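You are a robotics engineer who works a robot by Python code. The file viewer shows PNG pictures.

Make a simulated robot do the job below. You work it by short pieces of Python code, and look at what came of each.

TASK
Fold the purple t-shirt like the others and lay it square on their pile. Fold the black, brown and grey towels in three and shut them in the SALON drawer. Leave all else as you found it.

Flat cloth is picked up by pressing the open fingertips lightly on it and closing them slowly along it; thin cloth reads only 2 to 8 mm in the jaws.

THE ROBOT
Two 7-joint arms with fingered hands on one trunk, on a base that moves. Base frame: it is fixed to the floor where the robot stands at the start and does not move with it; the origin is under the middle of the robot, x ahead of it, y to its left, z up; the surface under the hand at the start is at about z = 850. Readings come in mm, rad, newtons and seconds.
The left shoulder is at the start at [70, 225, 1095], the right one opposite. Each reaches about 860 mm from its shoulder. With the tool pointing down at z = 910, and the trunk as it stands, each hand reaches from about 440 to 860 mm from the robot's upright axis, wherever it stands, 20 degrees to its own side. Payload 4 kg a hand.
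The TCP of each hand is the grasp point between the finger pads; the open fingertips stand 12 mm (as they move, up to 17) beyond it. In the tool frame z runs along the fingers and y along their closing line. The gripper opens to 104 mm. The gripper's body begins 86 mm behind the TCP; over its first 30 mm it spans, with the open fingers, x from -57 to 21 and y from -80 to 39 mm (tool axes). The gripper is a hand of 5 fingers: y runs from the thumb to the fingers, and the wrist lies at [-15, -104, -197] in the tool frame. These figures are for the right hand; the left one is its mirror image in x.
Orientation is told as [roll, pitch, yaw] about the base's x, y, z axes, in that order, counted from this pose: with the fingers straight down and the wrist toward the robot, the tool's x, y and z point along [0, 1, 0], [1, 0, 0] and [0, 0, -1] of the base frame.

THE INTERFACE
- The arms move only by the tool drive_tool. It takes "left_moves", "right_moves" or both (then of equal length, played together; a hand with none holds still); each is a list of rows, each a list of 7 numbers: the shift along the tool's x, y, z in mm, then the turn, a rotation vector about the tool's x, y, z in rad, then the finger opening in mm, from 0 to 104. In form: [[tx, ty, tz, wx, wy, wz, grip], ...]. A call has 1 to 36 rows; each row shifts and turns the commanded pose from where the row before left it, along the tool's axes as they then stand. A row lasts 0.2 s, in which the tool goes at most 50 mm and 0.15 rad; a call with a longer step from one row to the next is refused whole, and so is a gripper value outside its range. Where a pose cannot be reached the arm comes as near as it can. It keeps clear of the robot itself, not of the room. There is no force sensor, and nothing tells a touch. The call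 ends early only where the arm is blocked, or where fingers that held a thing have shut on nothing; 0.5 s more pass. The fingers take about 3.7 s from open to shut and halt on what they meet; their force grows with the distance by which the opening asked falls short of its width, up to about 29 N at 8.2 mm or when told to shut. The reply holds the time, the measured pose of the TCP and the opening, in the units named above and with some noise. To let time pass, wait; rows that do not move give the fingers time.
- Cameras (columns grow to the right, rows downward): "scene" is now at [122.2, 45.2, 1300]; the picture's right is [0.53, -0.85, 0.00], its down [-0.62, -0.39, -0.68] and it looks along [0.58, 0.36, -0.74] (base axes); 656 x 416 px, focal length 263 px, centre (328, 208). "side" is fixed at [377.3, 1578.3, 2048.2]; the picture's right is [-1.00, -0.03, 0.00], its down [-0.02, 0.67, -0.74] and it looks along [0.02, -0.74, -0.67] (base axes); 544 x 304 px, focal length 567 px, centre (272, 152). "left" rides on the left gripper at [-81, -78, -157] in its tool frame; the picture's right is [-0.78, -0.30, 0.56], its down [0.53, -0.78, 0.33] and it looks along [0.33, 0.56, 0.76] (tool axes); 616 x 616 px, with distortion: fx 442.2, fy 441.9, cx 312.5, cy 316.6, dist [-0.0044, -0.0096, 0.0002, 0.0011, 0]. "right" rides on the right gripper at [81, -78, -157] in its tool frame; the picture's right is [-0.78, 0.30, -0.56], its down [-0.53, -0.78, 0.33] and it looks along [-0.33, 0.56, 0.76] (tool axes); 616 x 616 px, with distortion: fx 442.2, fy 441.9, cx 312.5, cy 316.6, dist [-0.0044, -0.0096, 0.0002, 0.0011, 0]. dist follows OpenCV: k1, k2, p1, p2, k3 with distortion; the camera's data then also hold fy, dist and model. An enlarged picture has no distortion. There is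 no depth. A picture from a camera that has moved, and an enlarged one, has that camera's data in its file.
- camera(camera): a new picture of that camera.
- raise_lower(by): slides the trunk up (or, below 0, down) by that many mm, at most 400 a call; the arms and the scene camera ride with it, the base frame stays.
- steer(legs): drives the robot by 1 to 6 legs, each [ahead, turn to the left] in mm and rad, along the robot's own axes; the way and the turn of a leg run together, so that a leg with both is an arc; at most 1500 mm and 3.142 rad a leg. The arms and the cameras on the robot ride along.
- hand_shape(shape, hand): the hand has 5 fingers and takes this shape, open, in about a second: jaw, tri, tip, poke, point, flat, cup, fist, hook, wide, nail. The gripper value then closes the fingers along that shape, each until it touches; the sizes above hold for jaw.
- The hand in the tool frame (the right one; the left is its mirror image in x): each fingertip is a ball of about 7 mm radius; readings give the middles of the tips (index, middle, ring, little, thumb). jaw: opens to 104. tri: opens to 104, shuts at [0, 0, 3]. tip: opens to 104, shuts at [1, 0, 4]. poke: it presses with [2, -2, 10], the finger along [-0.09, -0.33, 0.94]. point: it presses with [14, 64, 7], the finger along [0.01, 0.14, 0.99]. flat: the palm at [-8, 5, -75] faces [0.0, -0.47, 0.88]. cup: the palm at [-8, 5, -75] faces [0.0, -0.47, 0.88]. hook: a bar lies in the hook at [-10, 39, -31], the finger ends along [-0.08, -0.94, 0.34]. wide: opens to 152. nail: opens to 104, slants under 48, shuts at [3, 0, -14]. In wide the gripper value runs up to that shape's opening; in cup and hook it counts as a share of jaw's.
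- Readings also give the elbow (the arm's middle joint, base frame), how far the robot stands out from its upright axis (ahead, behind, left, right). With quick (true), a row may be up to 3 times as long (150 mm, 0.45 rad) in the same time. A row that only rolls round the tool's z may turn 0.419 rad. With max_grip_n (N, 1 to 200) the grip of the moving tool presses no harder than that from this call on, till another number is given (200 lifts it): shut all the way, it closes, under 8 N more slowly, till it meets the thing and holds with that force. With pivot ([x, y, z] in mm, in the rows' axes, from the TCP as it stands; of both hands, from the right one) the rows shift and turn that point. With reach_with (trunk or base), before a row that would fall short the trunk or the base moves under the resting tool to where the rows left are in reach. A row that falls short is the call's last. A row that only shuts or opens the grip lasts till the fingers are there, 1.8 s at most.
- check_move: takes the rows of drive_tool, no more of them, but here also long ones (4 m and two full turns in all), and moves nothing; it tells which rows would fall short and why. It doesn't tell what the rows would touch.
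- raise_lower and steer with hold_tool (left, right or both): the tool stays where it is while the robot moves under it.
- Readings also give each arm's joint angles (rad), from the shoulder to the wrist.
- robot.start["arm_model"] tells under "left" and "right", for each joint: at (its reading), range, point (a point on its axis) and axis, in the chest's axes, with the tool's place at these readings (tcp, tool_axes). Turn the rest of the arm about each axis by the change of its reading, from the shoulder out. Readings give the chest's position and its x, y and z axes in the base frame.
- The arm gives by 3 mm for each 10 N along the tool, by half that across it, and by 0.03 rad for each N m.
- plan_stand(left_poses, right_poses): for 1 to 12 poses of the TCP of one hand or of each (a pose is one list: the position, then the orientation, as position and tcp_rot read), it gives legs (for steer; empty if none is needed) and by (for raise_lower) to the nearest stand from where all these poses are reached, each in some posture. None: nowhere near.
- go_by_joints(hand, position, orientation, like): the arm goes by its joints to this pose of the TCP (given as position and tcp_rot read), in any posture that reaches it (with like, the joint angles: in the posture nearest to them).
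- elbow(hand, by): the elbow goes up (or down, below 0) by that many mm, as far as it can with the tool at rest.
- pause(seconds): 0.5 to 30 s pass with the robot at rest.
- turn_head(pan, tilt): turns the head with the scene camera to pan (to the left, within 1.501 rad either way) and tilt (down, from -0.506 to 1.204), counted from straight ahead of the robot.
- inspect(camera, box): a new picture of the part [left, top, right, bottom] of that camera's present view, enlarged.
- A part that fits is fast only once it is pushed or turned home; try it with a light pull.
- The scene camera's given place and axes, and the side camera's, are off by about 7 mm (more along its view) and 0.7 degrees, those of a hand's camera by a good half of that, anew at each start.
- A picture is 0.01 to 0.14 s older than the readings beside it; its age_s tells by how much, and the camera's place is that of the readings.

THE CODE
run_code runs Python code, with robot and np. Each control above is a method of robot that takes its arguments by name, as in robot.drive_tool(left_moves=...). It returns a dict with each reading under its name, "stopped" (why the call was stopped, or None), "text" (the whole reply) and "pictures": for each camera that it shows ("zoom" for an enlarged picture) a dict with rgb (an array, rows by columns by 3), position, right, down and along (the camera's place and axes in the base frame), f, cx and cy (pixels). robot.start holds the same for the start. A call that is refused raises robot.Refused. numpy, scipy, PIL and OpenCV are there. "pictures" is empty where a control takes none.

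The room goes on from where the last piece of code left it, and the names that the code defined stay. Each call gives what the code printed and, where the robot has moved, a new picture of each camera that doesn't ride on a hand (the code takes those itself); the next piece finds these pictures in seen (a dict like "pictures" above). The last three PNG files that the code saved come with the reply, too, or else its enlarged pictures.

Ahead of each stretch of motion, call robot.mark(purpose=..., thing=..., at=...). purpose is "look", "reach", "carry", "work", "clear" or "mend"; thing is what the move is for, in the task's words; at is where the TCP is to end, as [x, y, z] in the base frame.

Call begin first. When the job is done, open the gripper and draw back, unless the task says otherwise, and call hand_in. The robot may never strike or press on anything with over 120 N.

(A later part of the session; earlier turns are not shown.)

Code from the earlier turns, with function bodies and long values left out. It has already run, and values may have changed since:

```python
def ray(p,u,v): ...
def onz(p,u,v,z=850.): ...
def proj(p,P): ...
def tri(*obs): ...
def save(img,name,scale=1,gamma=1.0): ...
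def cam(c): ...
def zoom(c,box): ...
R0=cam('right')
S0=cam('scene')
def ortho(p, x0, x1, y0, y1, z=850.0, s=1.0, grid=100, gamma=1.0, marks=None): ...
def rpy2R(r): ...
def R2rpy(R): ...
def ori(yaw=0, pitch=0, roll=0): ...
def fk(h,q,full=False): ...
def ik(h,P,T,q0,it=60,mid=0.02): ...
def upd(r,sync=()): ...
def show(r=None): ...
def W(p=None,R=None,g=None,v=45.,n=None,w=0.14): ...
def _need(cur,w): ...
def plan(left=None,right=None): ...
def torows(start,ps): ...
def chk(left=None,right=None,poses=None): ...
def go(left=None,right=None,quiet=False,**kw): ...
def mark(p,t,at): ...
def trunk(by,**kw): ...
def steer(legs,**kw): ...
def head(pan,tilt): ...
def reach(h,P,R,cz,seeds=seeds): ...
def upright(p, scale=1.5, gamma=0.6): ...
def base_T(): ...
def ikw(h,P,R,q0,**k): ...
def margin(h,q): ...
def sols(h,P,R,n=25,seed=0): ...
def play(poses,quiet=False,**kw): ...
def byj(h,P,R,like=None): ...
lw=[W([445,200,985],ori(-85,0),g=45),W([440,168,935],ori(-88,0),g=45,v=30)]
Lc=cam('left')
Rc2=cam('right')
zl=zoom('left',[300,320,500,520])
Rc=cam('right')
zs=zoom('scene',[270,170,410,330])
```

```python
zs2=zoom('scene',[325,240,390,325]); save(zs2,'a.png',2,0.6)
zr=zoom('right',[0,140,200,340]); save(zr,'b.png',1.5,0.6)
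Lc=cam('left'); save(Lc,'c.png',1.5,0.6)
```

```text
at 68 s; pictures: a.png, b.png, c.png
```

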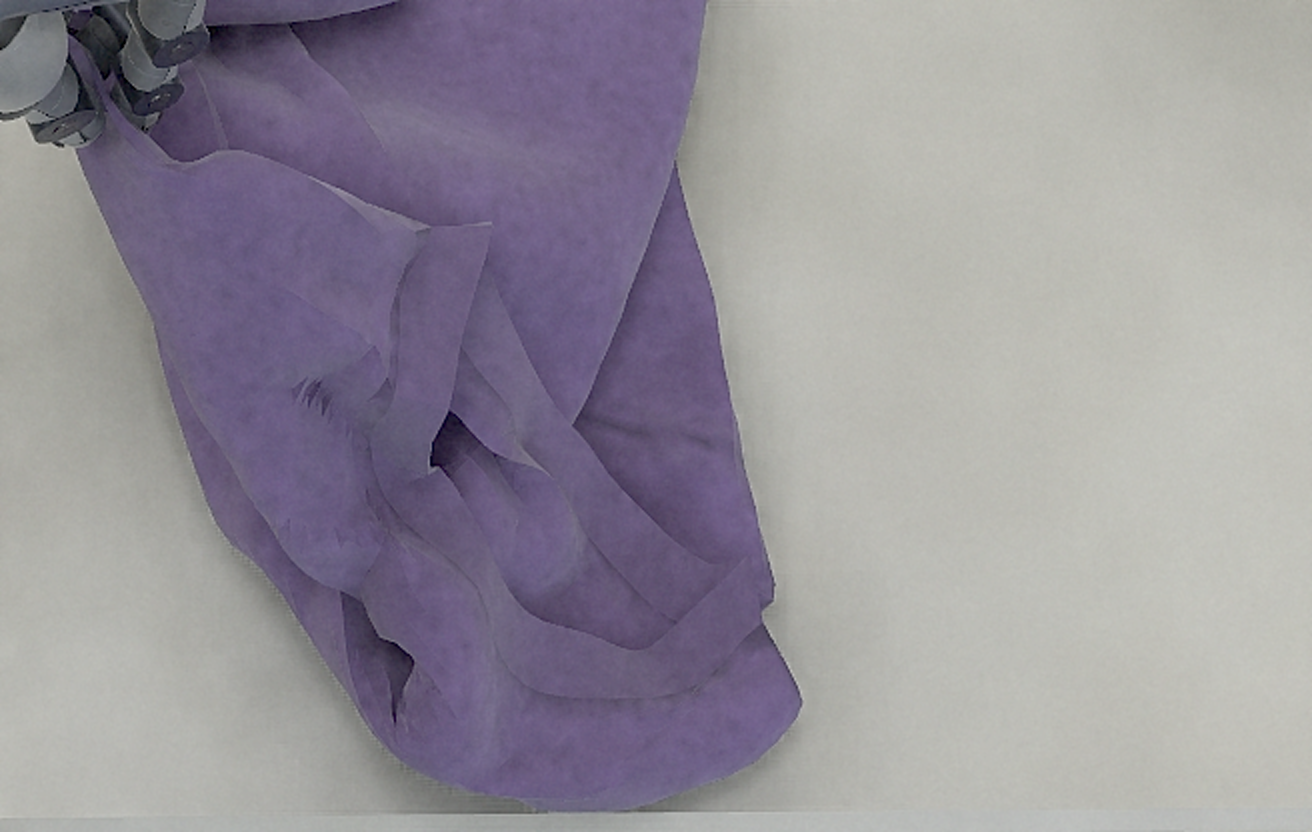

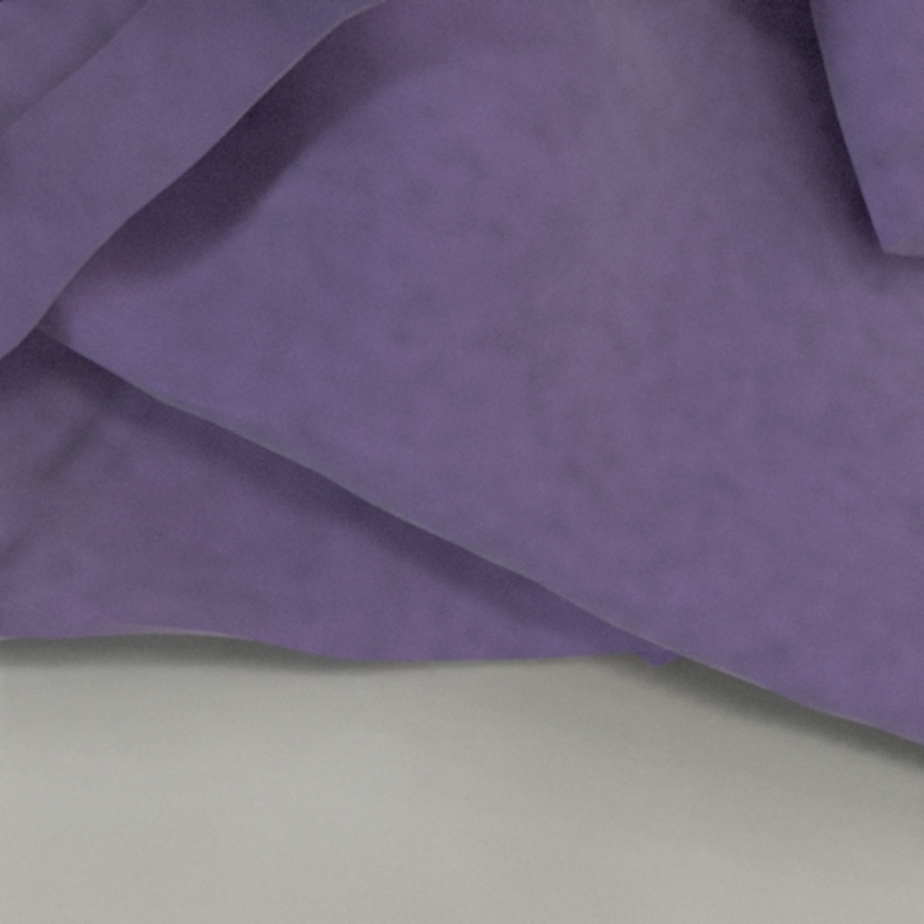

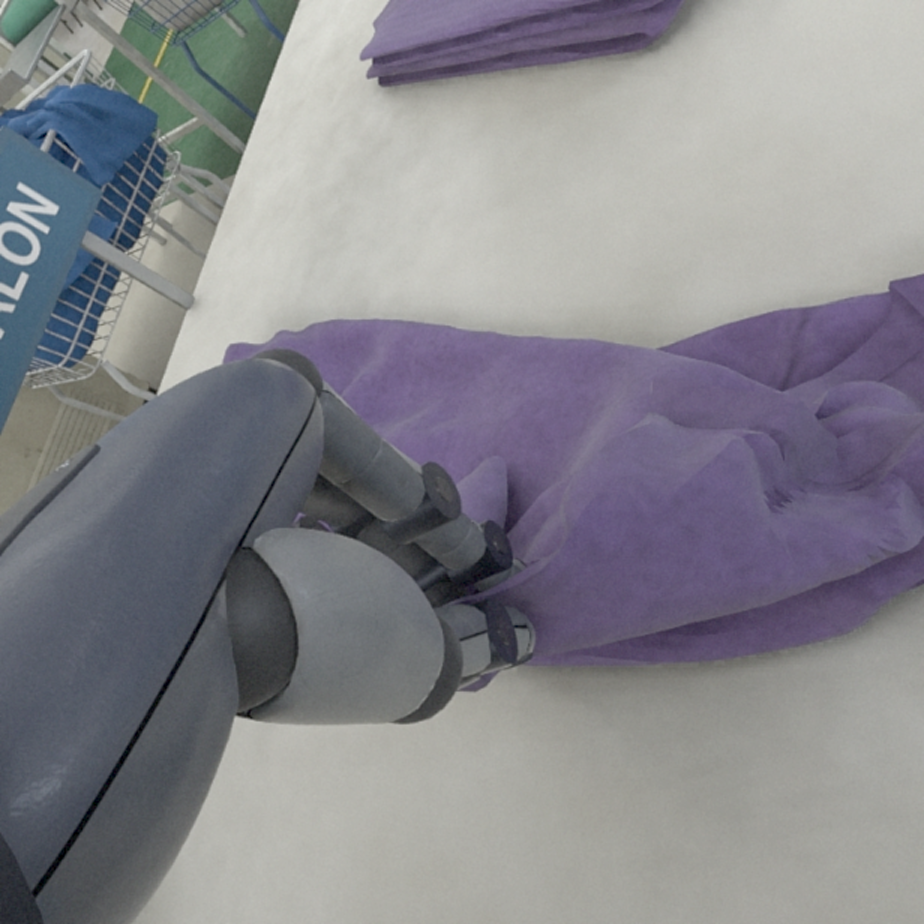

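```python
print(tri((zs2,700/2,437/2),(Lc,800/1.5,335/1.5)), tri((zs2,640/2,432/2),(zr,55/1.5,465/1.5),(Lc,793/1.5,365/1.5)))
for uv in [(735,440),(715,300),(677,160),(578,422),(630,290),(760,570)]: print(uv,onz(zs2,uv[0]/2,uv[1]/2,862))
```

```text
(array([381.08, 166.16, 859.12]), [1.3, 1.3]) (array([385.78, 181.27, 853.45]), [1.7, 2.9, 3.3])
(735, 440) [380.55 155.93 862.  ]
(715, 300) [423.36 158.35 862.  ]
(677, 160) [468.89 166.59 862.  ]
(578, 422) [386.34 202.22 862.  ]
(630, 290) [426.76 184.12 862.  ]
(760, 570) [342.96 151.95 862.  ]
at 68 s; pictures: none, as the robot has not moved
```

```python
mark('reach','purple t-shirt shoulder',[378,161,860])
rw=[W([390,145,930],ori(80,0),g=38),W([378,161,880],v=25),W([378,161,860],v=10)]
chk(right=rw)
r=go(right=rw)
save(cam('right'),'a.png',1.5,0.6)
r=go(right=[W(g=0,n=1),W(n=1)])
save(cam('right'),'b.png',1.5,0.6)
```

```text
check 10 rows: every row is in reach
right fingertips at the last pose, as now bent (base frame): [[377.0, 196.0, 856.0], [394.0, 193.0, 856.0], [411.0, 190.0, 860.0], [426.0, 190.0, 872.0], [371.0, 127.0, 857.0]]
left [ 429.2  330.  1010.6] rpy [ -0.11   0.   -55.  ] gap 0.0 q [0.264, 0.604, -0.813, 2.056, 0.625, -1.101, -0.016] elbow [193.0, 668.0, 1169.0]
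right [377.4 162.1 863.1] rpy [-0.11 -0.4  79.87] gap 37.9 q [-0.03, 0.442, -0.543, 1.646, 0.941, -1.018, -1.089] elbow [109.0, -89.0, 1133.0]
t 70.8 base [31.5, 266.4, -0.011] chest [32.8, 268.5, 1435.9]
left [ 429.   330.1 1010.7] rpy [ -0.11   0.   -55.  ] gap 0.0 q [0.264, 0.604, -0.813, 2.056, 0.625, -1.101, -0.014] elbow [193.0, 668.0, 1169.0]
right [377.3 162.1 863.6] rpy [-0.11 -0.29 79.87] gap 0.0 q [-0.03, 0.442, -0.543, 1.649, 0.939, -1.019, -1.086] elbow [109.0, -89.0, 1133.0]
t 74.0 base [31.5, 266.4, -0.011] chest [32.5, 268.5, 1435.7]
at 74 s; pictures: scene, side, a.png, b.png
```

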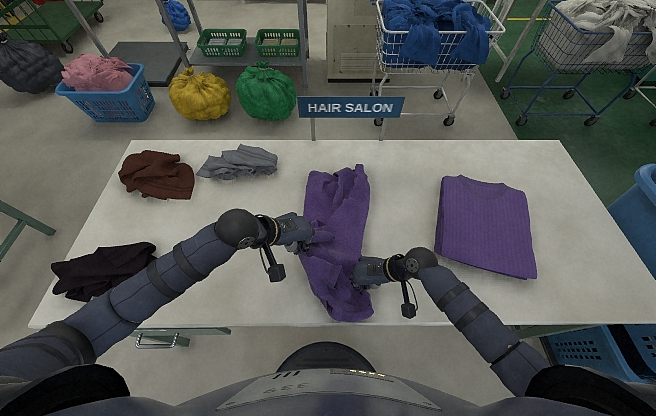

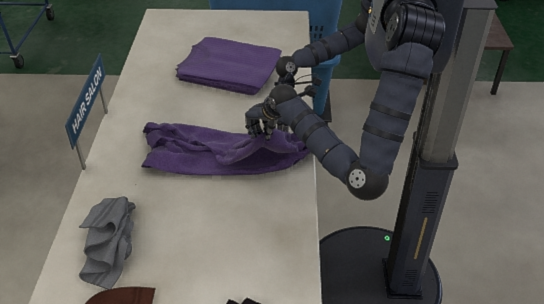

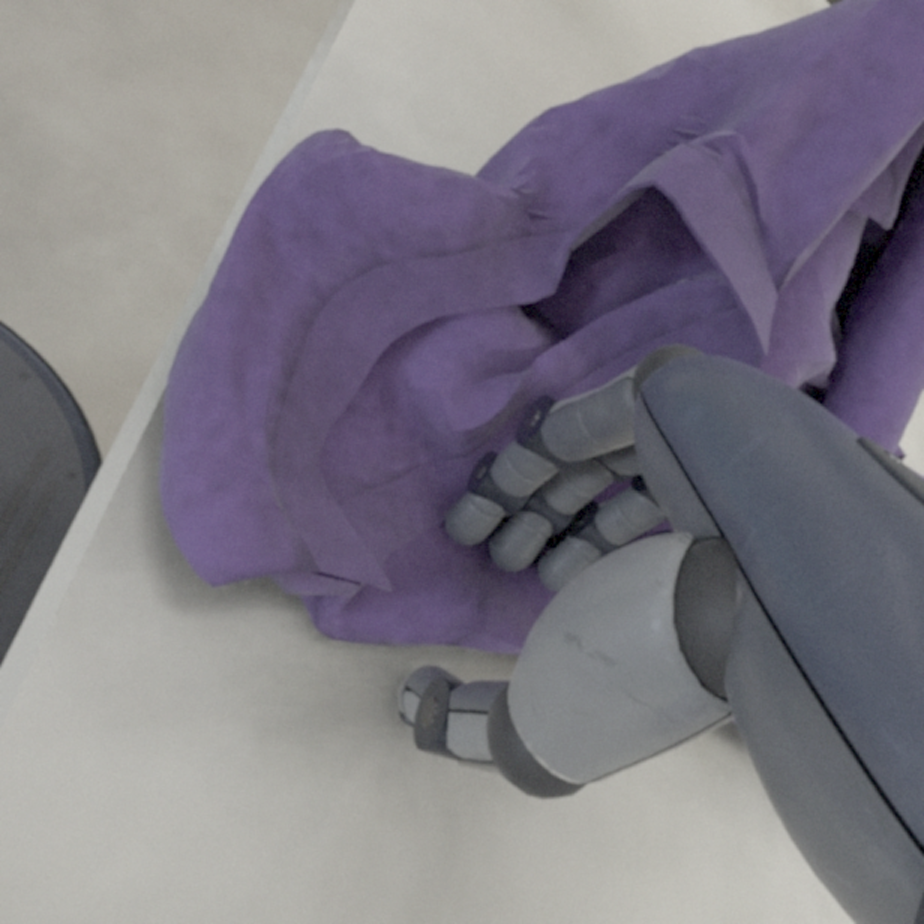

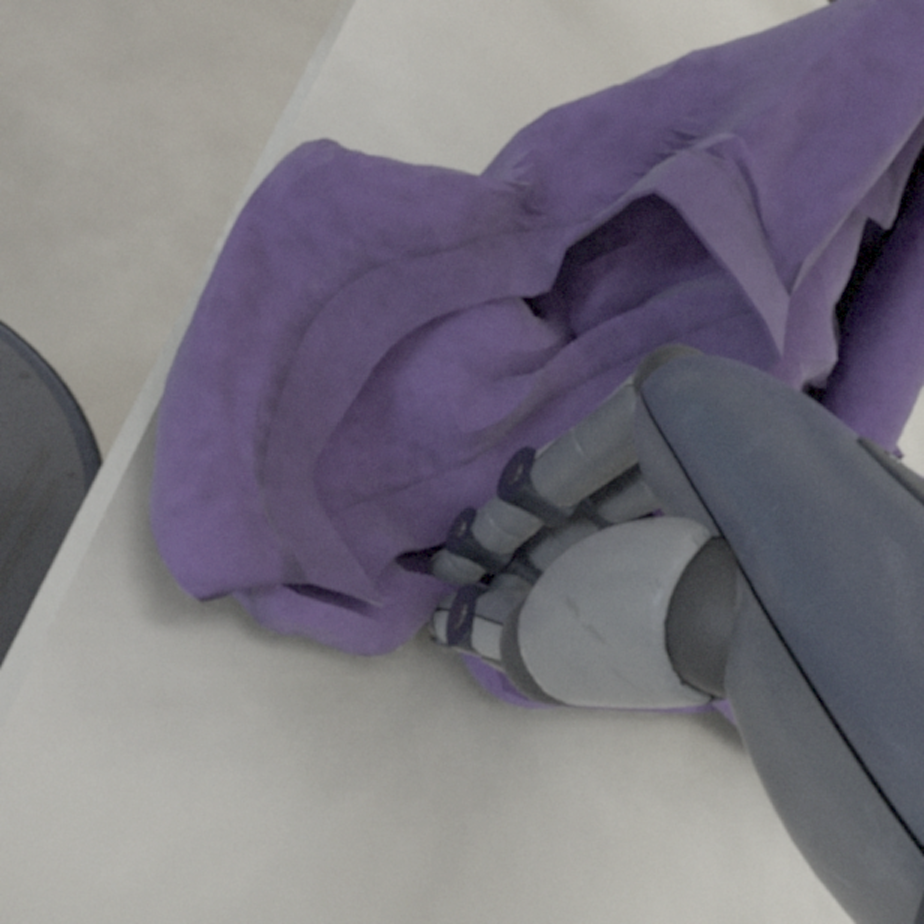

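```python
mark('work','purple t-shirt',[480,90,1150])
lw=[W([432,335,1020],ori(-52,0)),W([480,390,1150],ori(-15,10),v=30)]
rw=[W([385,145,930],ori(70,0),v=20),W([480,100,1150],ori(15,10),v=30)]
r=go(lw,rw)
zs=zoom('scene',[200,100,480,330]); save(zs,'a.png',1.8,0.6)
save(cam('right'),'b.png',1.5,0.6); save(cam('left'),'c.png',1.5,0.6)
```

```text
left [ 480.1  390.4 1150.1] rpy [  0.11 -10.08 -14.9 ] gap 0.0 q [0.239, 0.517, -0.532, 2.388, 0.223, -1.524, 0.553] elbow [193.0, 646.0, 1156.0]
right [ 480.4  100.1 1149.6] rpy [-0.11 -9.91 14.9 ] gap 0.0 q [0.056, 0.23, -0.154, 2.389, 0.25, -1.566, 0.089] elbow [139.0, -30.0, 1115.0]
t 77.3 base [31.5, 266.4, -0.011] chest [33.9, 268.2, 1435.1]
at 79 s; pictures: scene, side, a.png, b.png, c.png
```

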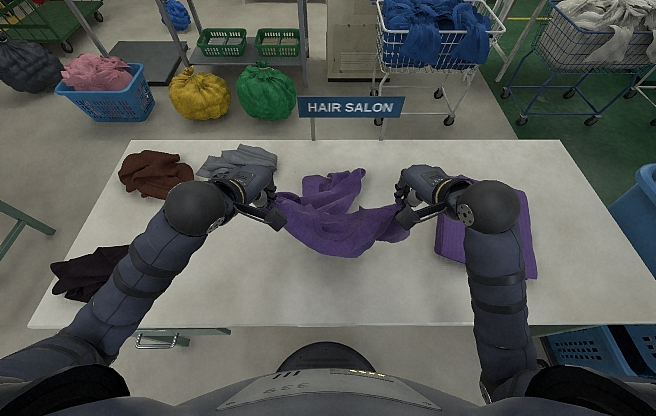

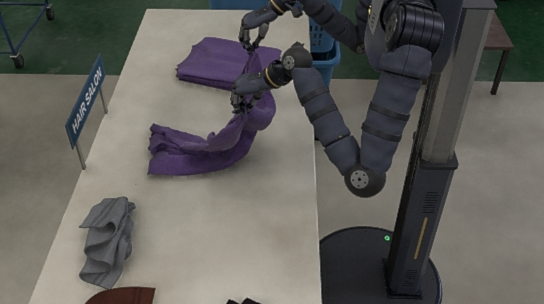

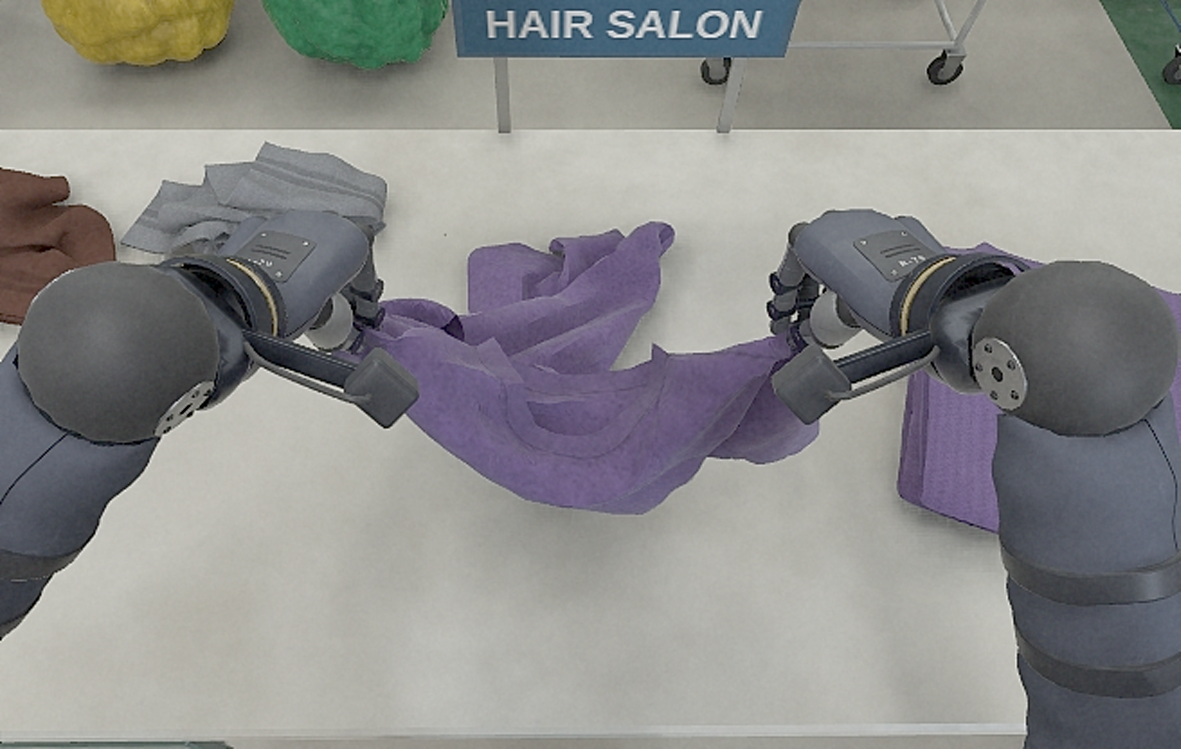

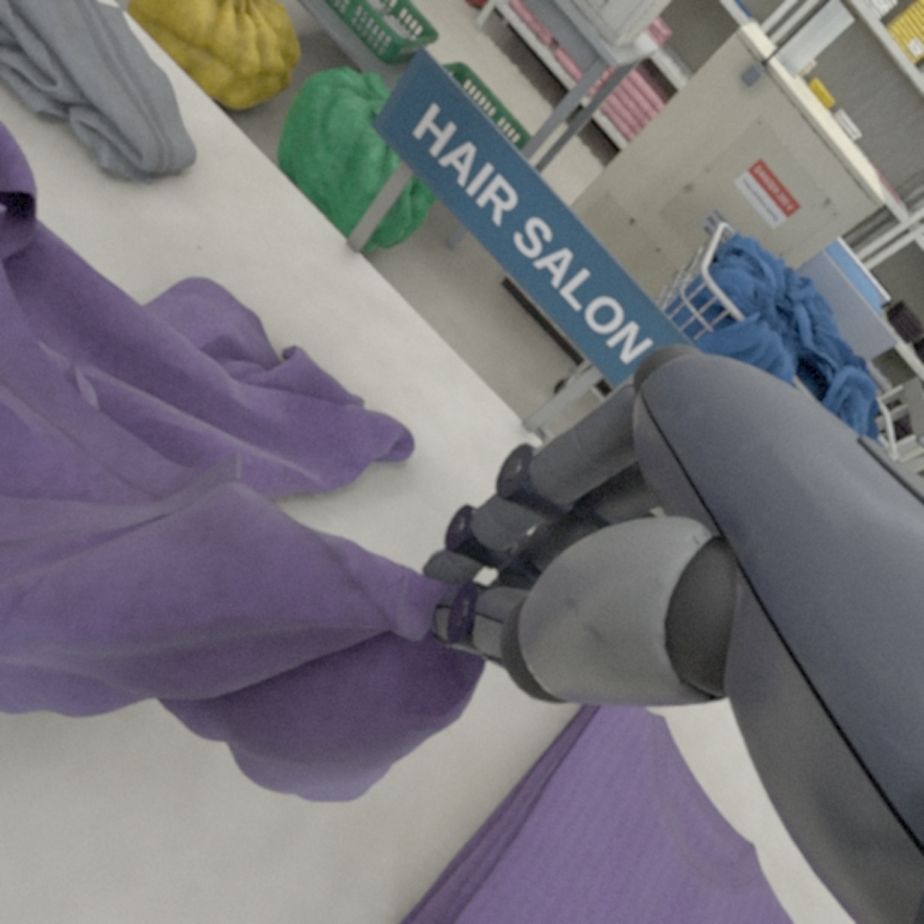

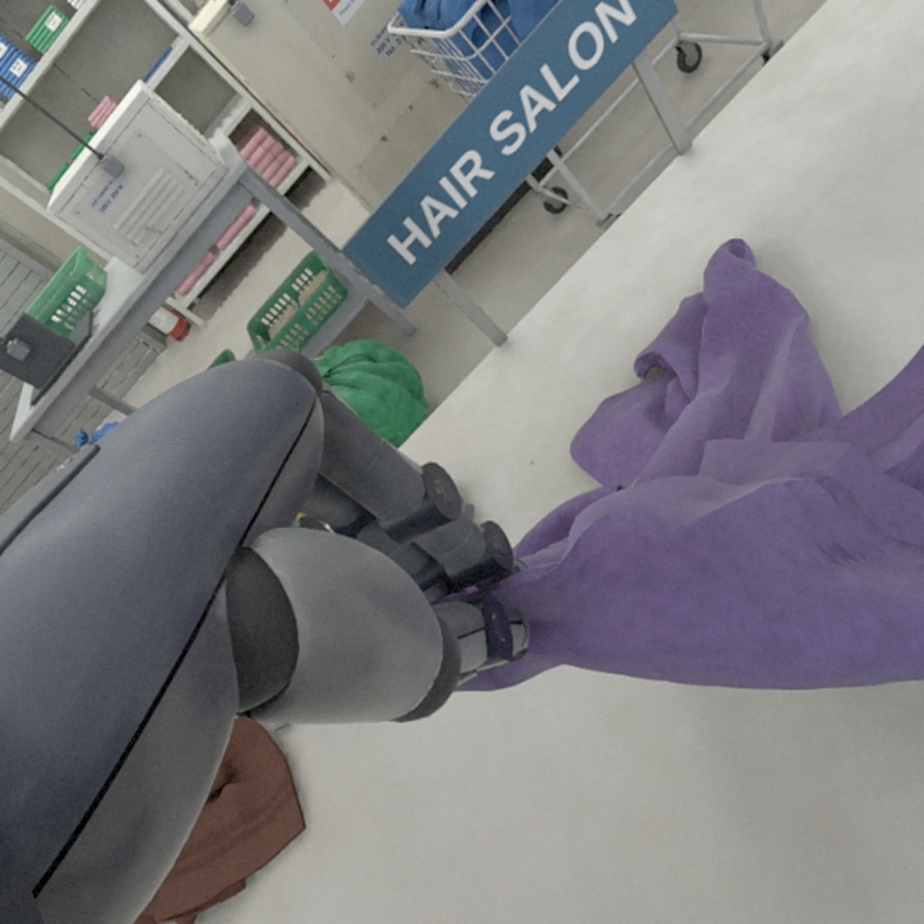

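```python
mark('work','purple t-shirt',[660,70,1540])
lw=[W([600,400,1350],ori(-12,20),v=35),W([660,405,1540],ori(-10,35),v=35)]
rw=[W([600,80,1350],ori(12,20),v=35),W([660,70,1540],ori(10,35),v=35)]
chk(lw,rw)
r=go(lw,rw)
r=head(0,0.55)
zs=zoom('scene',[180,90,500,390]); save(zs,'a.png',2,0.6)
za=zoom('side',[100,0,300,170]); save(za,'b.png',2,0.6)
```

```text
check 13 rows: every row is in reach
left fingertips at the last pose, as now bent (base frame): [[665.0, 396.0, 1539.0], [666.0, 414.0, 1539.0], [664.0, 431.0, 1539.0], [662.0, 448.0, 1551.0], [657.0, 406.0, 1533.0]]
right fingertips at the last pose, as now bent (base frame): [[669.0, 78.0, 1539.0], [669.0, 59.0, 1538.0], [666.0, 42.0, 1539.0], [663.0, 27.0, 1549.0], [661.0, 69.0, 1535.0]]
left [ 659.4  404.6 1539.7] rpy [  0.29 -35.12  -9.91] gap 0.0 q [1.274, 0.279, -0.36, 1.854, 0.414, -1.702, 0.391] elbow [417.0, 574.0, 1360.0]
right [ 662.2   69.6 1538.3] rpy [  0.11 -35.01   9.91] gap 0.0 q [1.215, 0.255, -0.157, 1.838, 0.421, -1.712, 0.188] elbow [408.0, -40.0, 1342.0]
t 82.5 base [31.5, 266.4, -0.011] chest [34.5, 268.2, 1434.7]
at 85 s; pictures: scene, side, a.png, b.png
```

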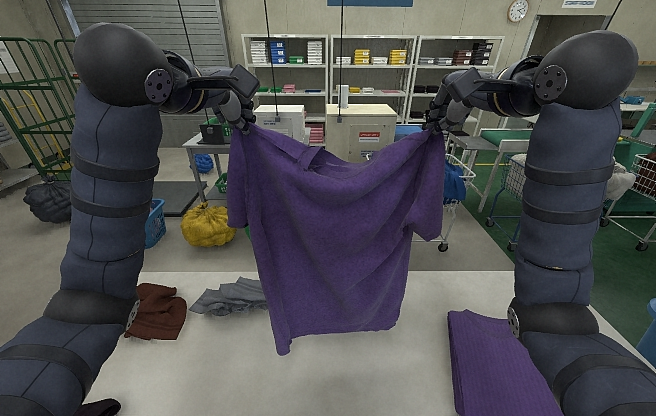

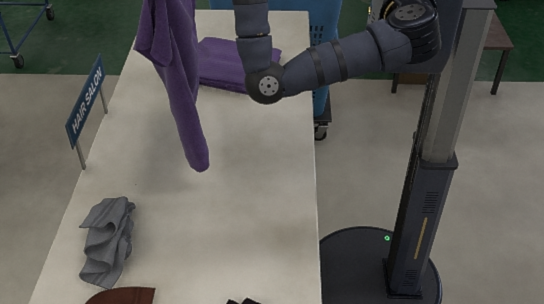

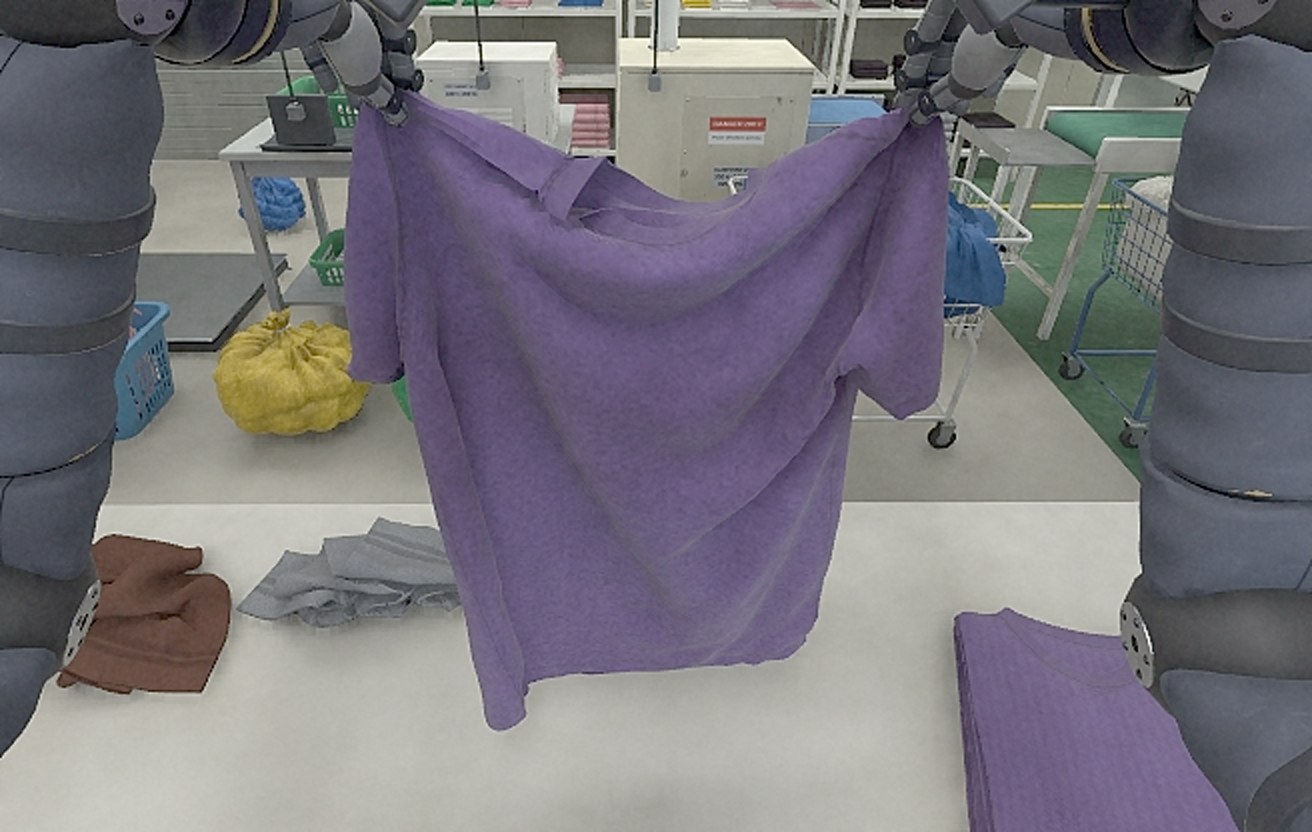

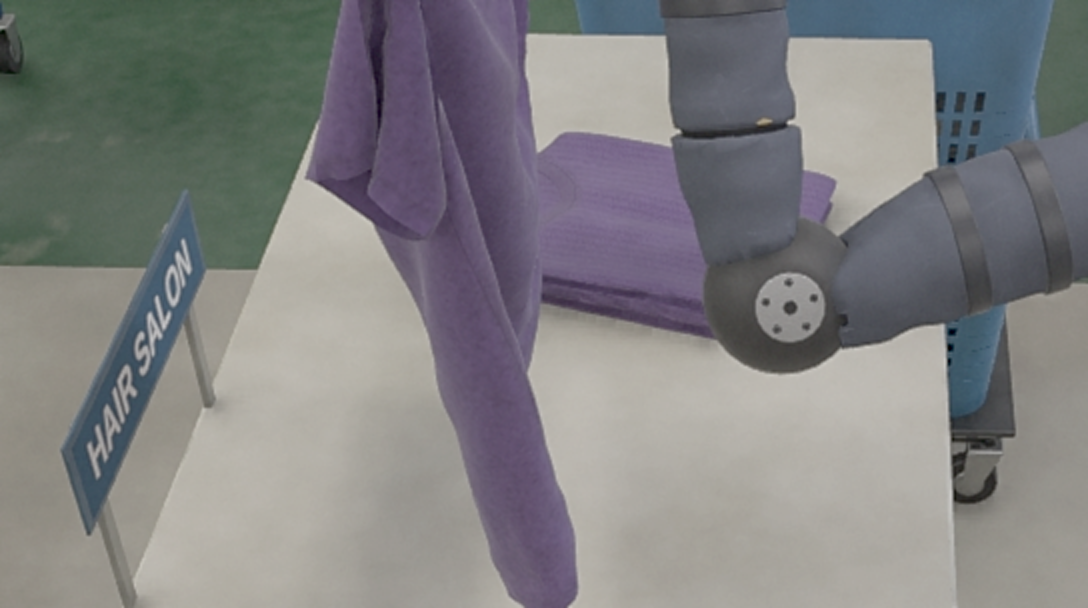

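```python
lw=[W([800,412,1520],ori(-10,40),v=20)]
rw=[W([800,38,1520],ori(10,40),v=20)]
chk(lw,rw)
r=go(lw,rw)
robot.pause(seconds=1.0)
zs=zoom('scene',[200,110,470,360]); save(zs,'a.png',2,0.6)
za=zoom('side',[60,0,260,200]); save(za,'b.png',2,0.6)
```

```text
check 8 rows: every row is in reach
left fingertips at the last pose, as now bent (base frame): [[805.0, 403.0, 1520.0], [806.0, 422.0, 1519.0], [805.0, 438.0, 1520.0], [801.0, 455.0, 1531.0], [797.0, 413.0, 1513.0]]
right fingertips at the last pose, as now bent (base frame): [[807.0, 46.0, 1519.0], [809.0, 27.0, 1518.0], [806.0, 10.0, 1518.0], [802.0, -6.0, 1528.0], [801.0, 36.0, 1514.0]]
left [ 798.7  411.5 1520.6] rpy [  0.23 -39.99 -10.2 ] gap 0.0 q [1.297, 0.222, -0.384, 1.37, 0.363, -1.201, 0.241] elbow [423.0, 555.0, 1365.0]
right [ 801.    38.3 1518.1] rpy [  0.   -39.71   9.91] gap 0.0 q [1.262, 0.236, -0.159, 1.33, 0.421, -1.215, -0.007] elbow [414.0, -34.0, 1356.0]
t 88.3 base [31.5, 266.4, -0.011] chest [34.1, 268.3, 1434.7]
at 90 s; pictures: scene, side, a.png, b.png
```

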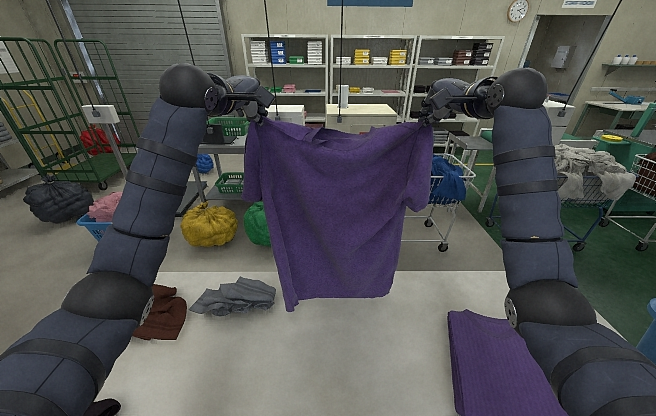

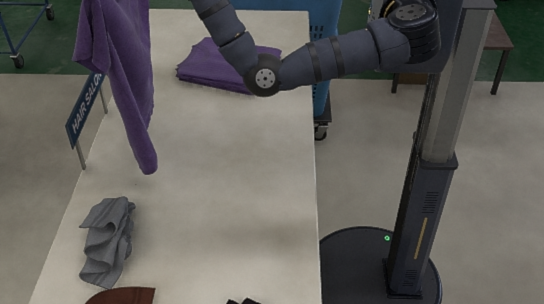

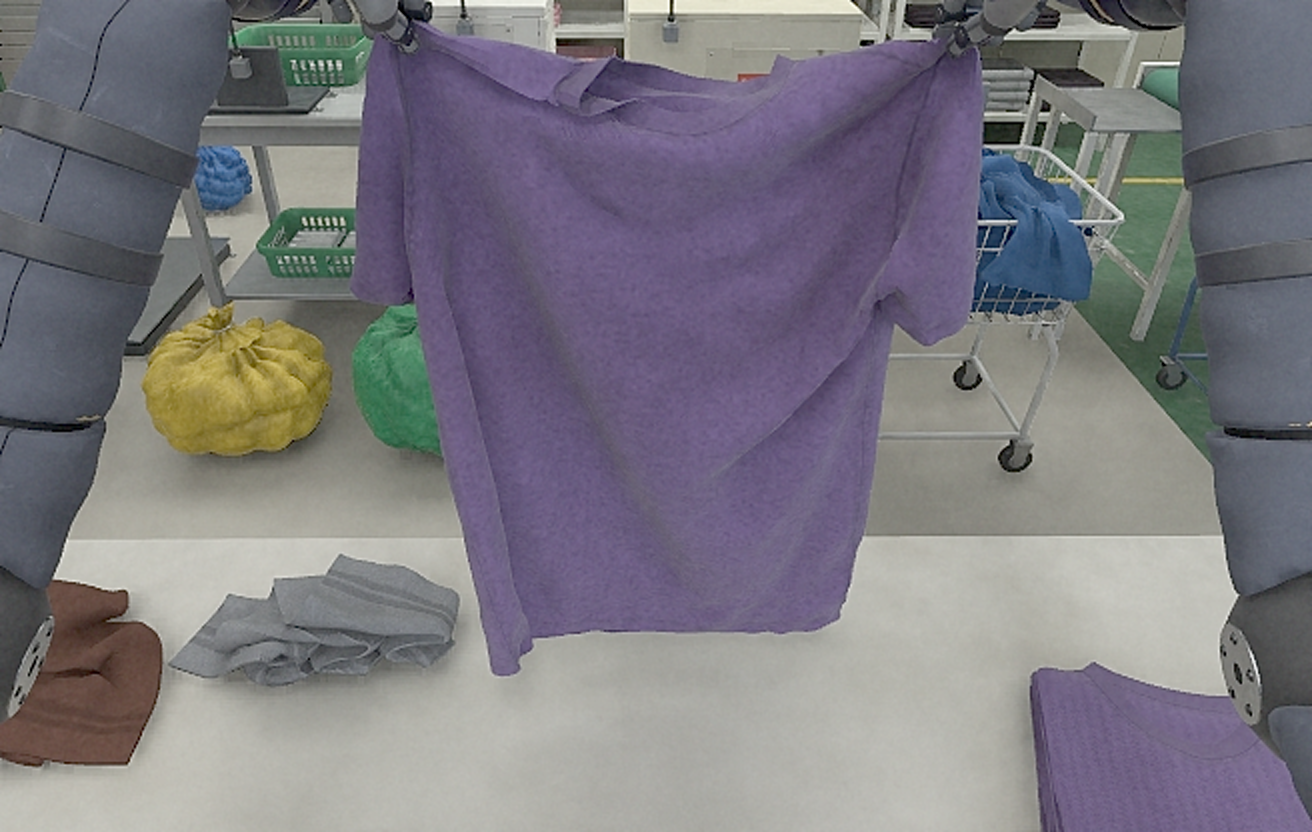

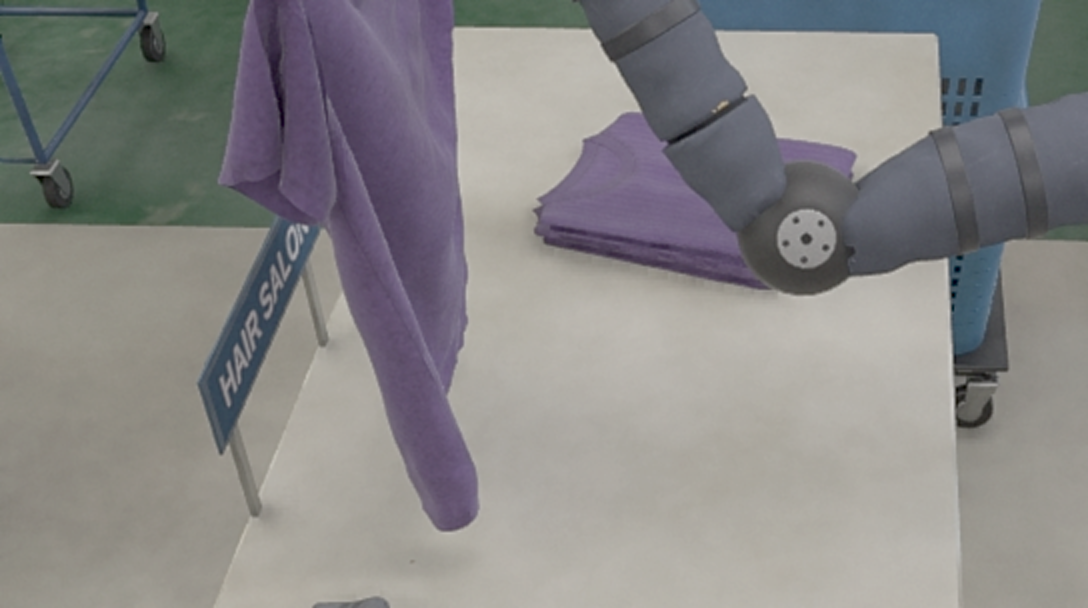

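```python
def onx(p,u,v,x):
    o,d=ray(p,u,v); return o+d*(x-o[0])/d[0]
print(onx(zs,680/2,632/2,790),onx(zs,838/2,622/2,790),tri((zs,505/2,675/2),(za,455/2,530/2)))
lw=[W([915,422,1495],ori(-8,45),v=15)]
rw=[W([915,28,1495],ori(8,45),v=15)]
chk(lw+[W([620,422,1170],ori(-8,25)),W([340,422,875],ori(-8,5))],rw+[W([620,28,1170],ori(8,25)),W([340,28,875],ori(8,5))])
r=go(lw,rw)
robot.pause(seconds=0.8)
zs=zoom('scene',[210,110,460,340]); save(zs,'a.png',2,0.6)
za=zoom('side',[20,0,220,200]); save(za,'b.png',2,0.6)
```

```text
[790.   212.14 915.9 ] [790.    49.08 929.51] (array([765.56, 392.45, 886.6 ]), [3.2, 3.2])
check 28 rows: every row is in reach
left fingertips at the last pose, as now bent (base frame): [[344.0, 415.0, 870.0], [345.0, 433.0, 871.0], [344.0, 449.0, 874.0], [347.0, 465.0, 887.0], [334.0, 424.0, 870.0]]
right fingertips at the last pose, as now bent (base frame): [[344.0, 36.0, 871.0], [345.0, 16.0, 871.0], [343.0, 0.0, 875.0], [345.0, -15.0, 887.0], [337.0, 26.0, 872.0]]
left [ 914.3  421.6 1494.4] rpy [  0.23 -44.98  -8.08] gap 0.0 q [1.461, 0.131, -0.473, 0.733, 0.396, -0.679, 0.15] elbow [434.0, 524.0, 1418.0]
right [ 917.2   27.  1492.9] rpy [  0.17 -44.69   7.79] gap 0.0 q [1.475, 0.164, -0.229, 0.63, 0.517, -0.674, -0.204] elbow [428.0, -9.0, 1424.0]
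t 95.0 base [31.5, 266.4, -0.011] chest [34.6, 268.3, 1436.3]
at 97 s; pictures: scene, side, a.png, b.png
```

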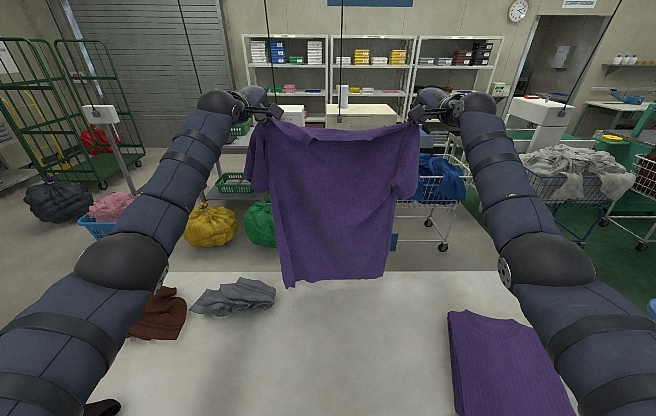

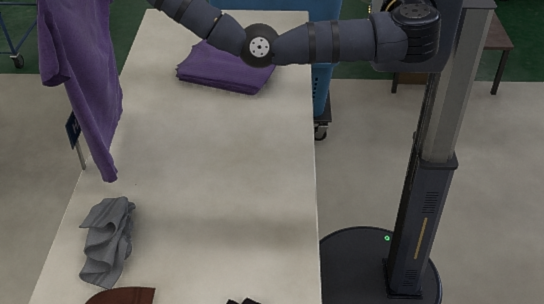

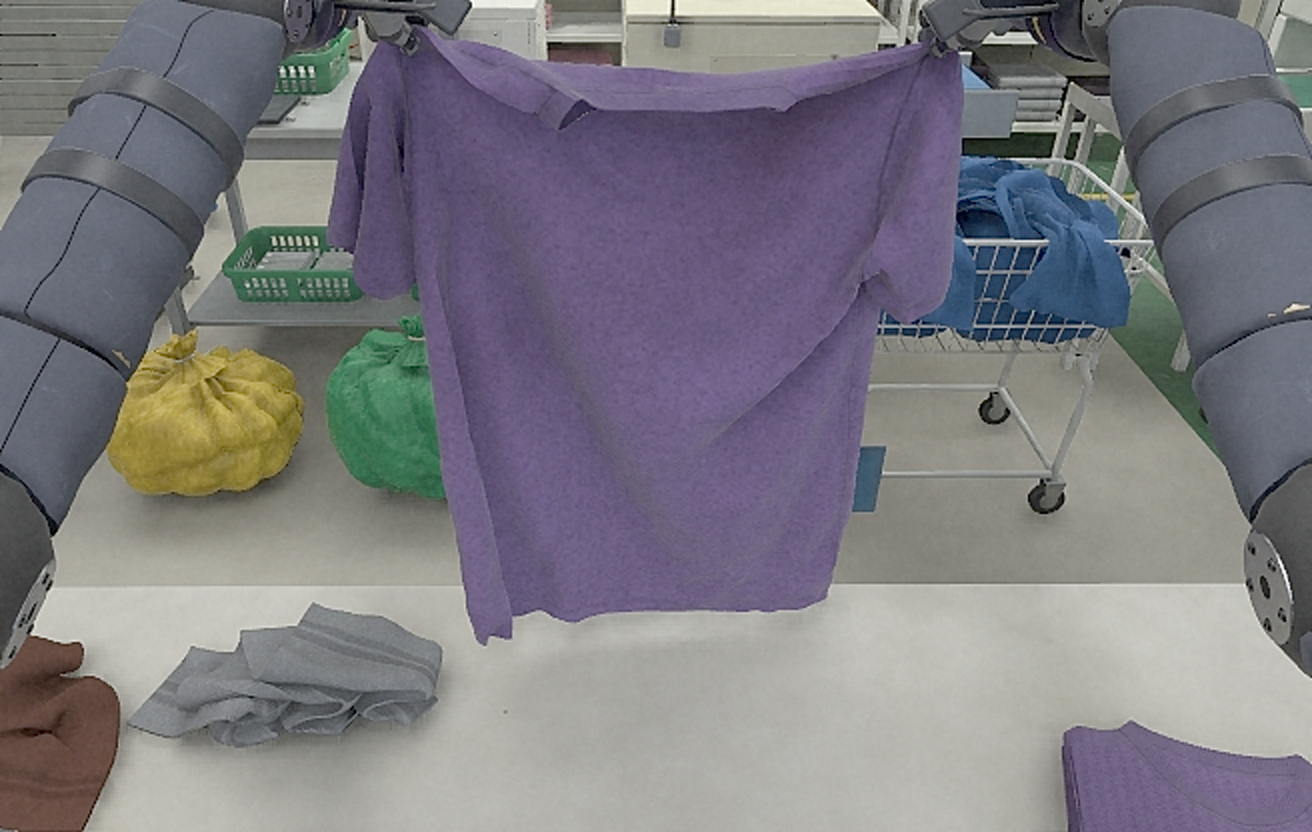

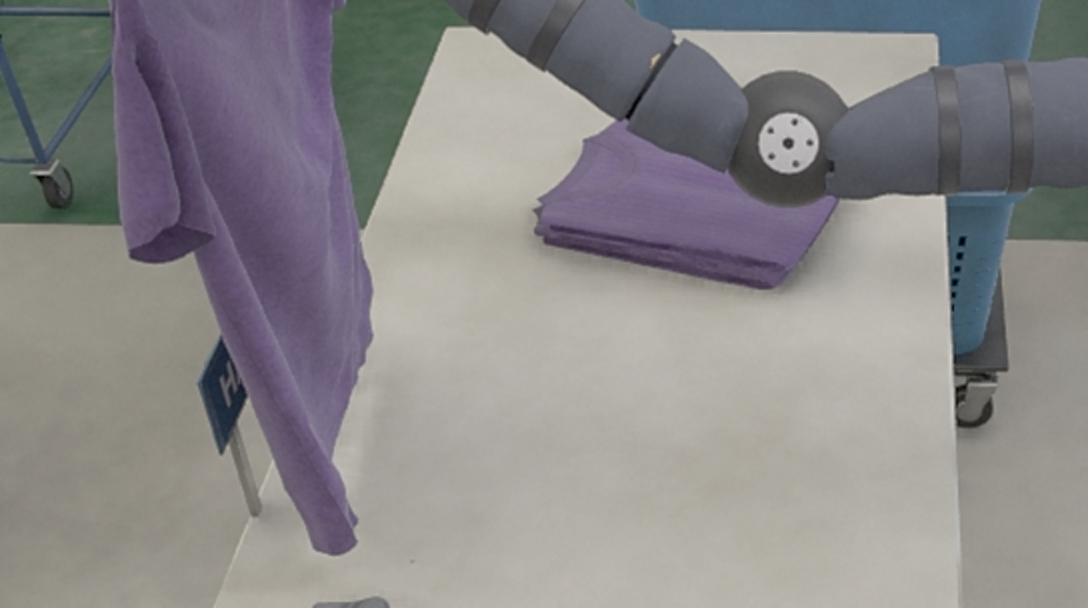

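```python
mark('work','purple t-shirt',[335,33,900])
def both(x,z,pitch,yc=225,hw=191,yaw=8,v=30,g=None):
    return W([x,yc+hw,z],ori(-yaw,pitch),v=v,g=g),W([x,yc-hw,z],ori(yaw,pitch),v=v,g=g)
pts=[both(922,1462,45,hw=193,v=20),both(640,1170,30),both(400,950,20)]
lw=[p[0] for p in pts]; rw=[p[1] for p in pts]
chk(lw+[both(315,872,20)[0]],rw+[both(315,872,20)[1]])
r=go(lw,rw)
r=head(0,1.0)
zs=zoom('scene',[200,130,500,340]); save(zs,'a.png',2,0.6)
za=zoom('side',[80,60,340,220]); save(za,'b.png',2,0.6)
save(cam('left'),'c.png',1.5,0.6)
```

```text
check 31 rows: every row is in reach
left fingertips at the last pose, as now bent (base frame): [[320.0, 409.0, 869.0], [321.0, 427.0, 869.0], [319.0, 444.0, 871.0], [319.0, 460.0, 884.0], [311.0, 419.0, 866.0]]
right fingertips at the last pose, as now bent (base frame): [[321.0, 41.0, 870.0], [321.0, 22.0, 870.0], [318.0, 5.0, 872.0], [317.0, -10.0, 884.0], [313.0, 32.0, 868.0]]
left [399.9 416.5 949.9] rpy [ -0.11 -20.    -7.91] gap 0.0 q [-0.489, 0.412, -0.438, 2.066, -0.546, -0.607, 0.826] elbow [-21.0, 618.0, 1157.0]
right [399.5  32.2 949.2] rpy [  0.11 -19.48   7.79] gap 0.0 q [-0.606, 0.321, -0.059, 2.058, 0.124, -0.436, 0.127] elbow [-61.0, -59.0, 1166.0]
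t 102.7 base [31.5, 266.4, -0.011] chest [34.9, 268.4, 1435.3]
at 104 s; pictures: scene, side, a.png, b.png, c.png
```

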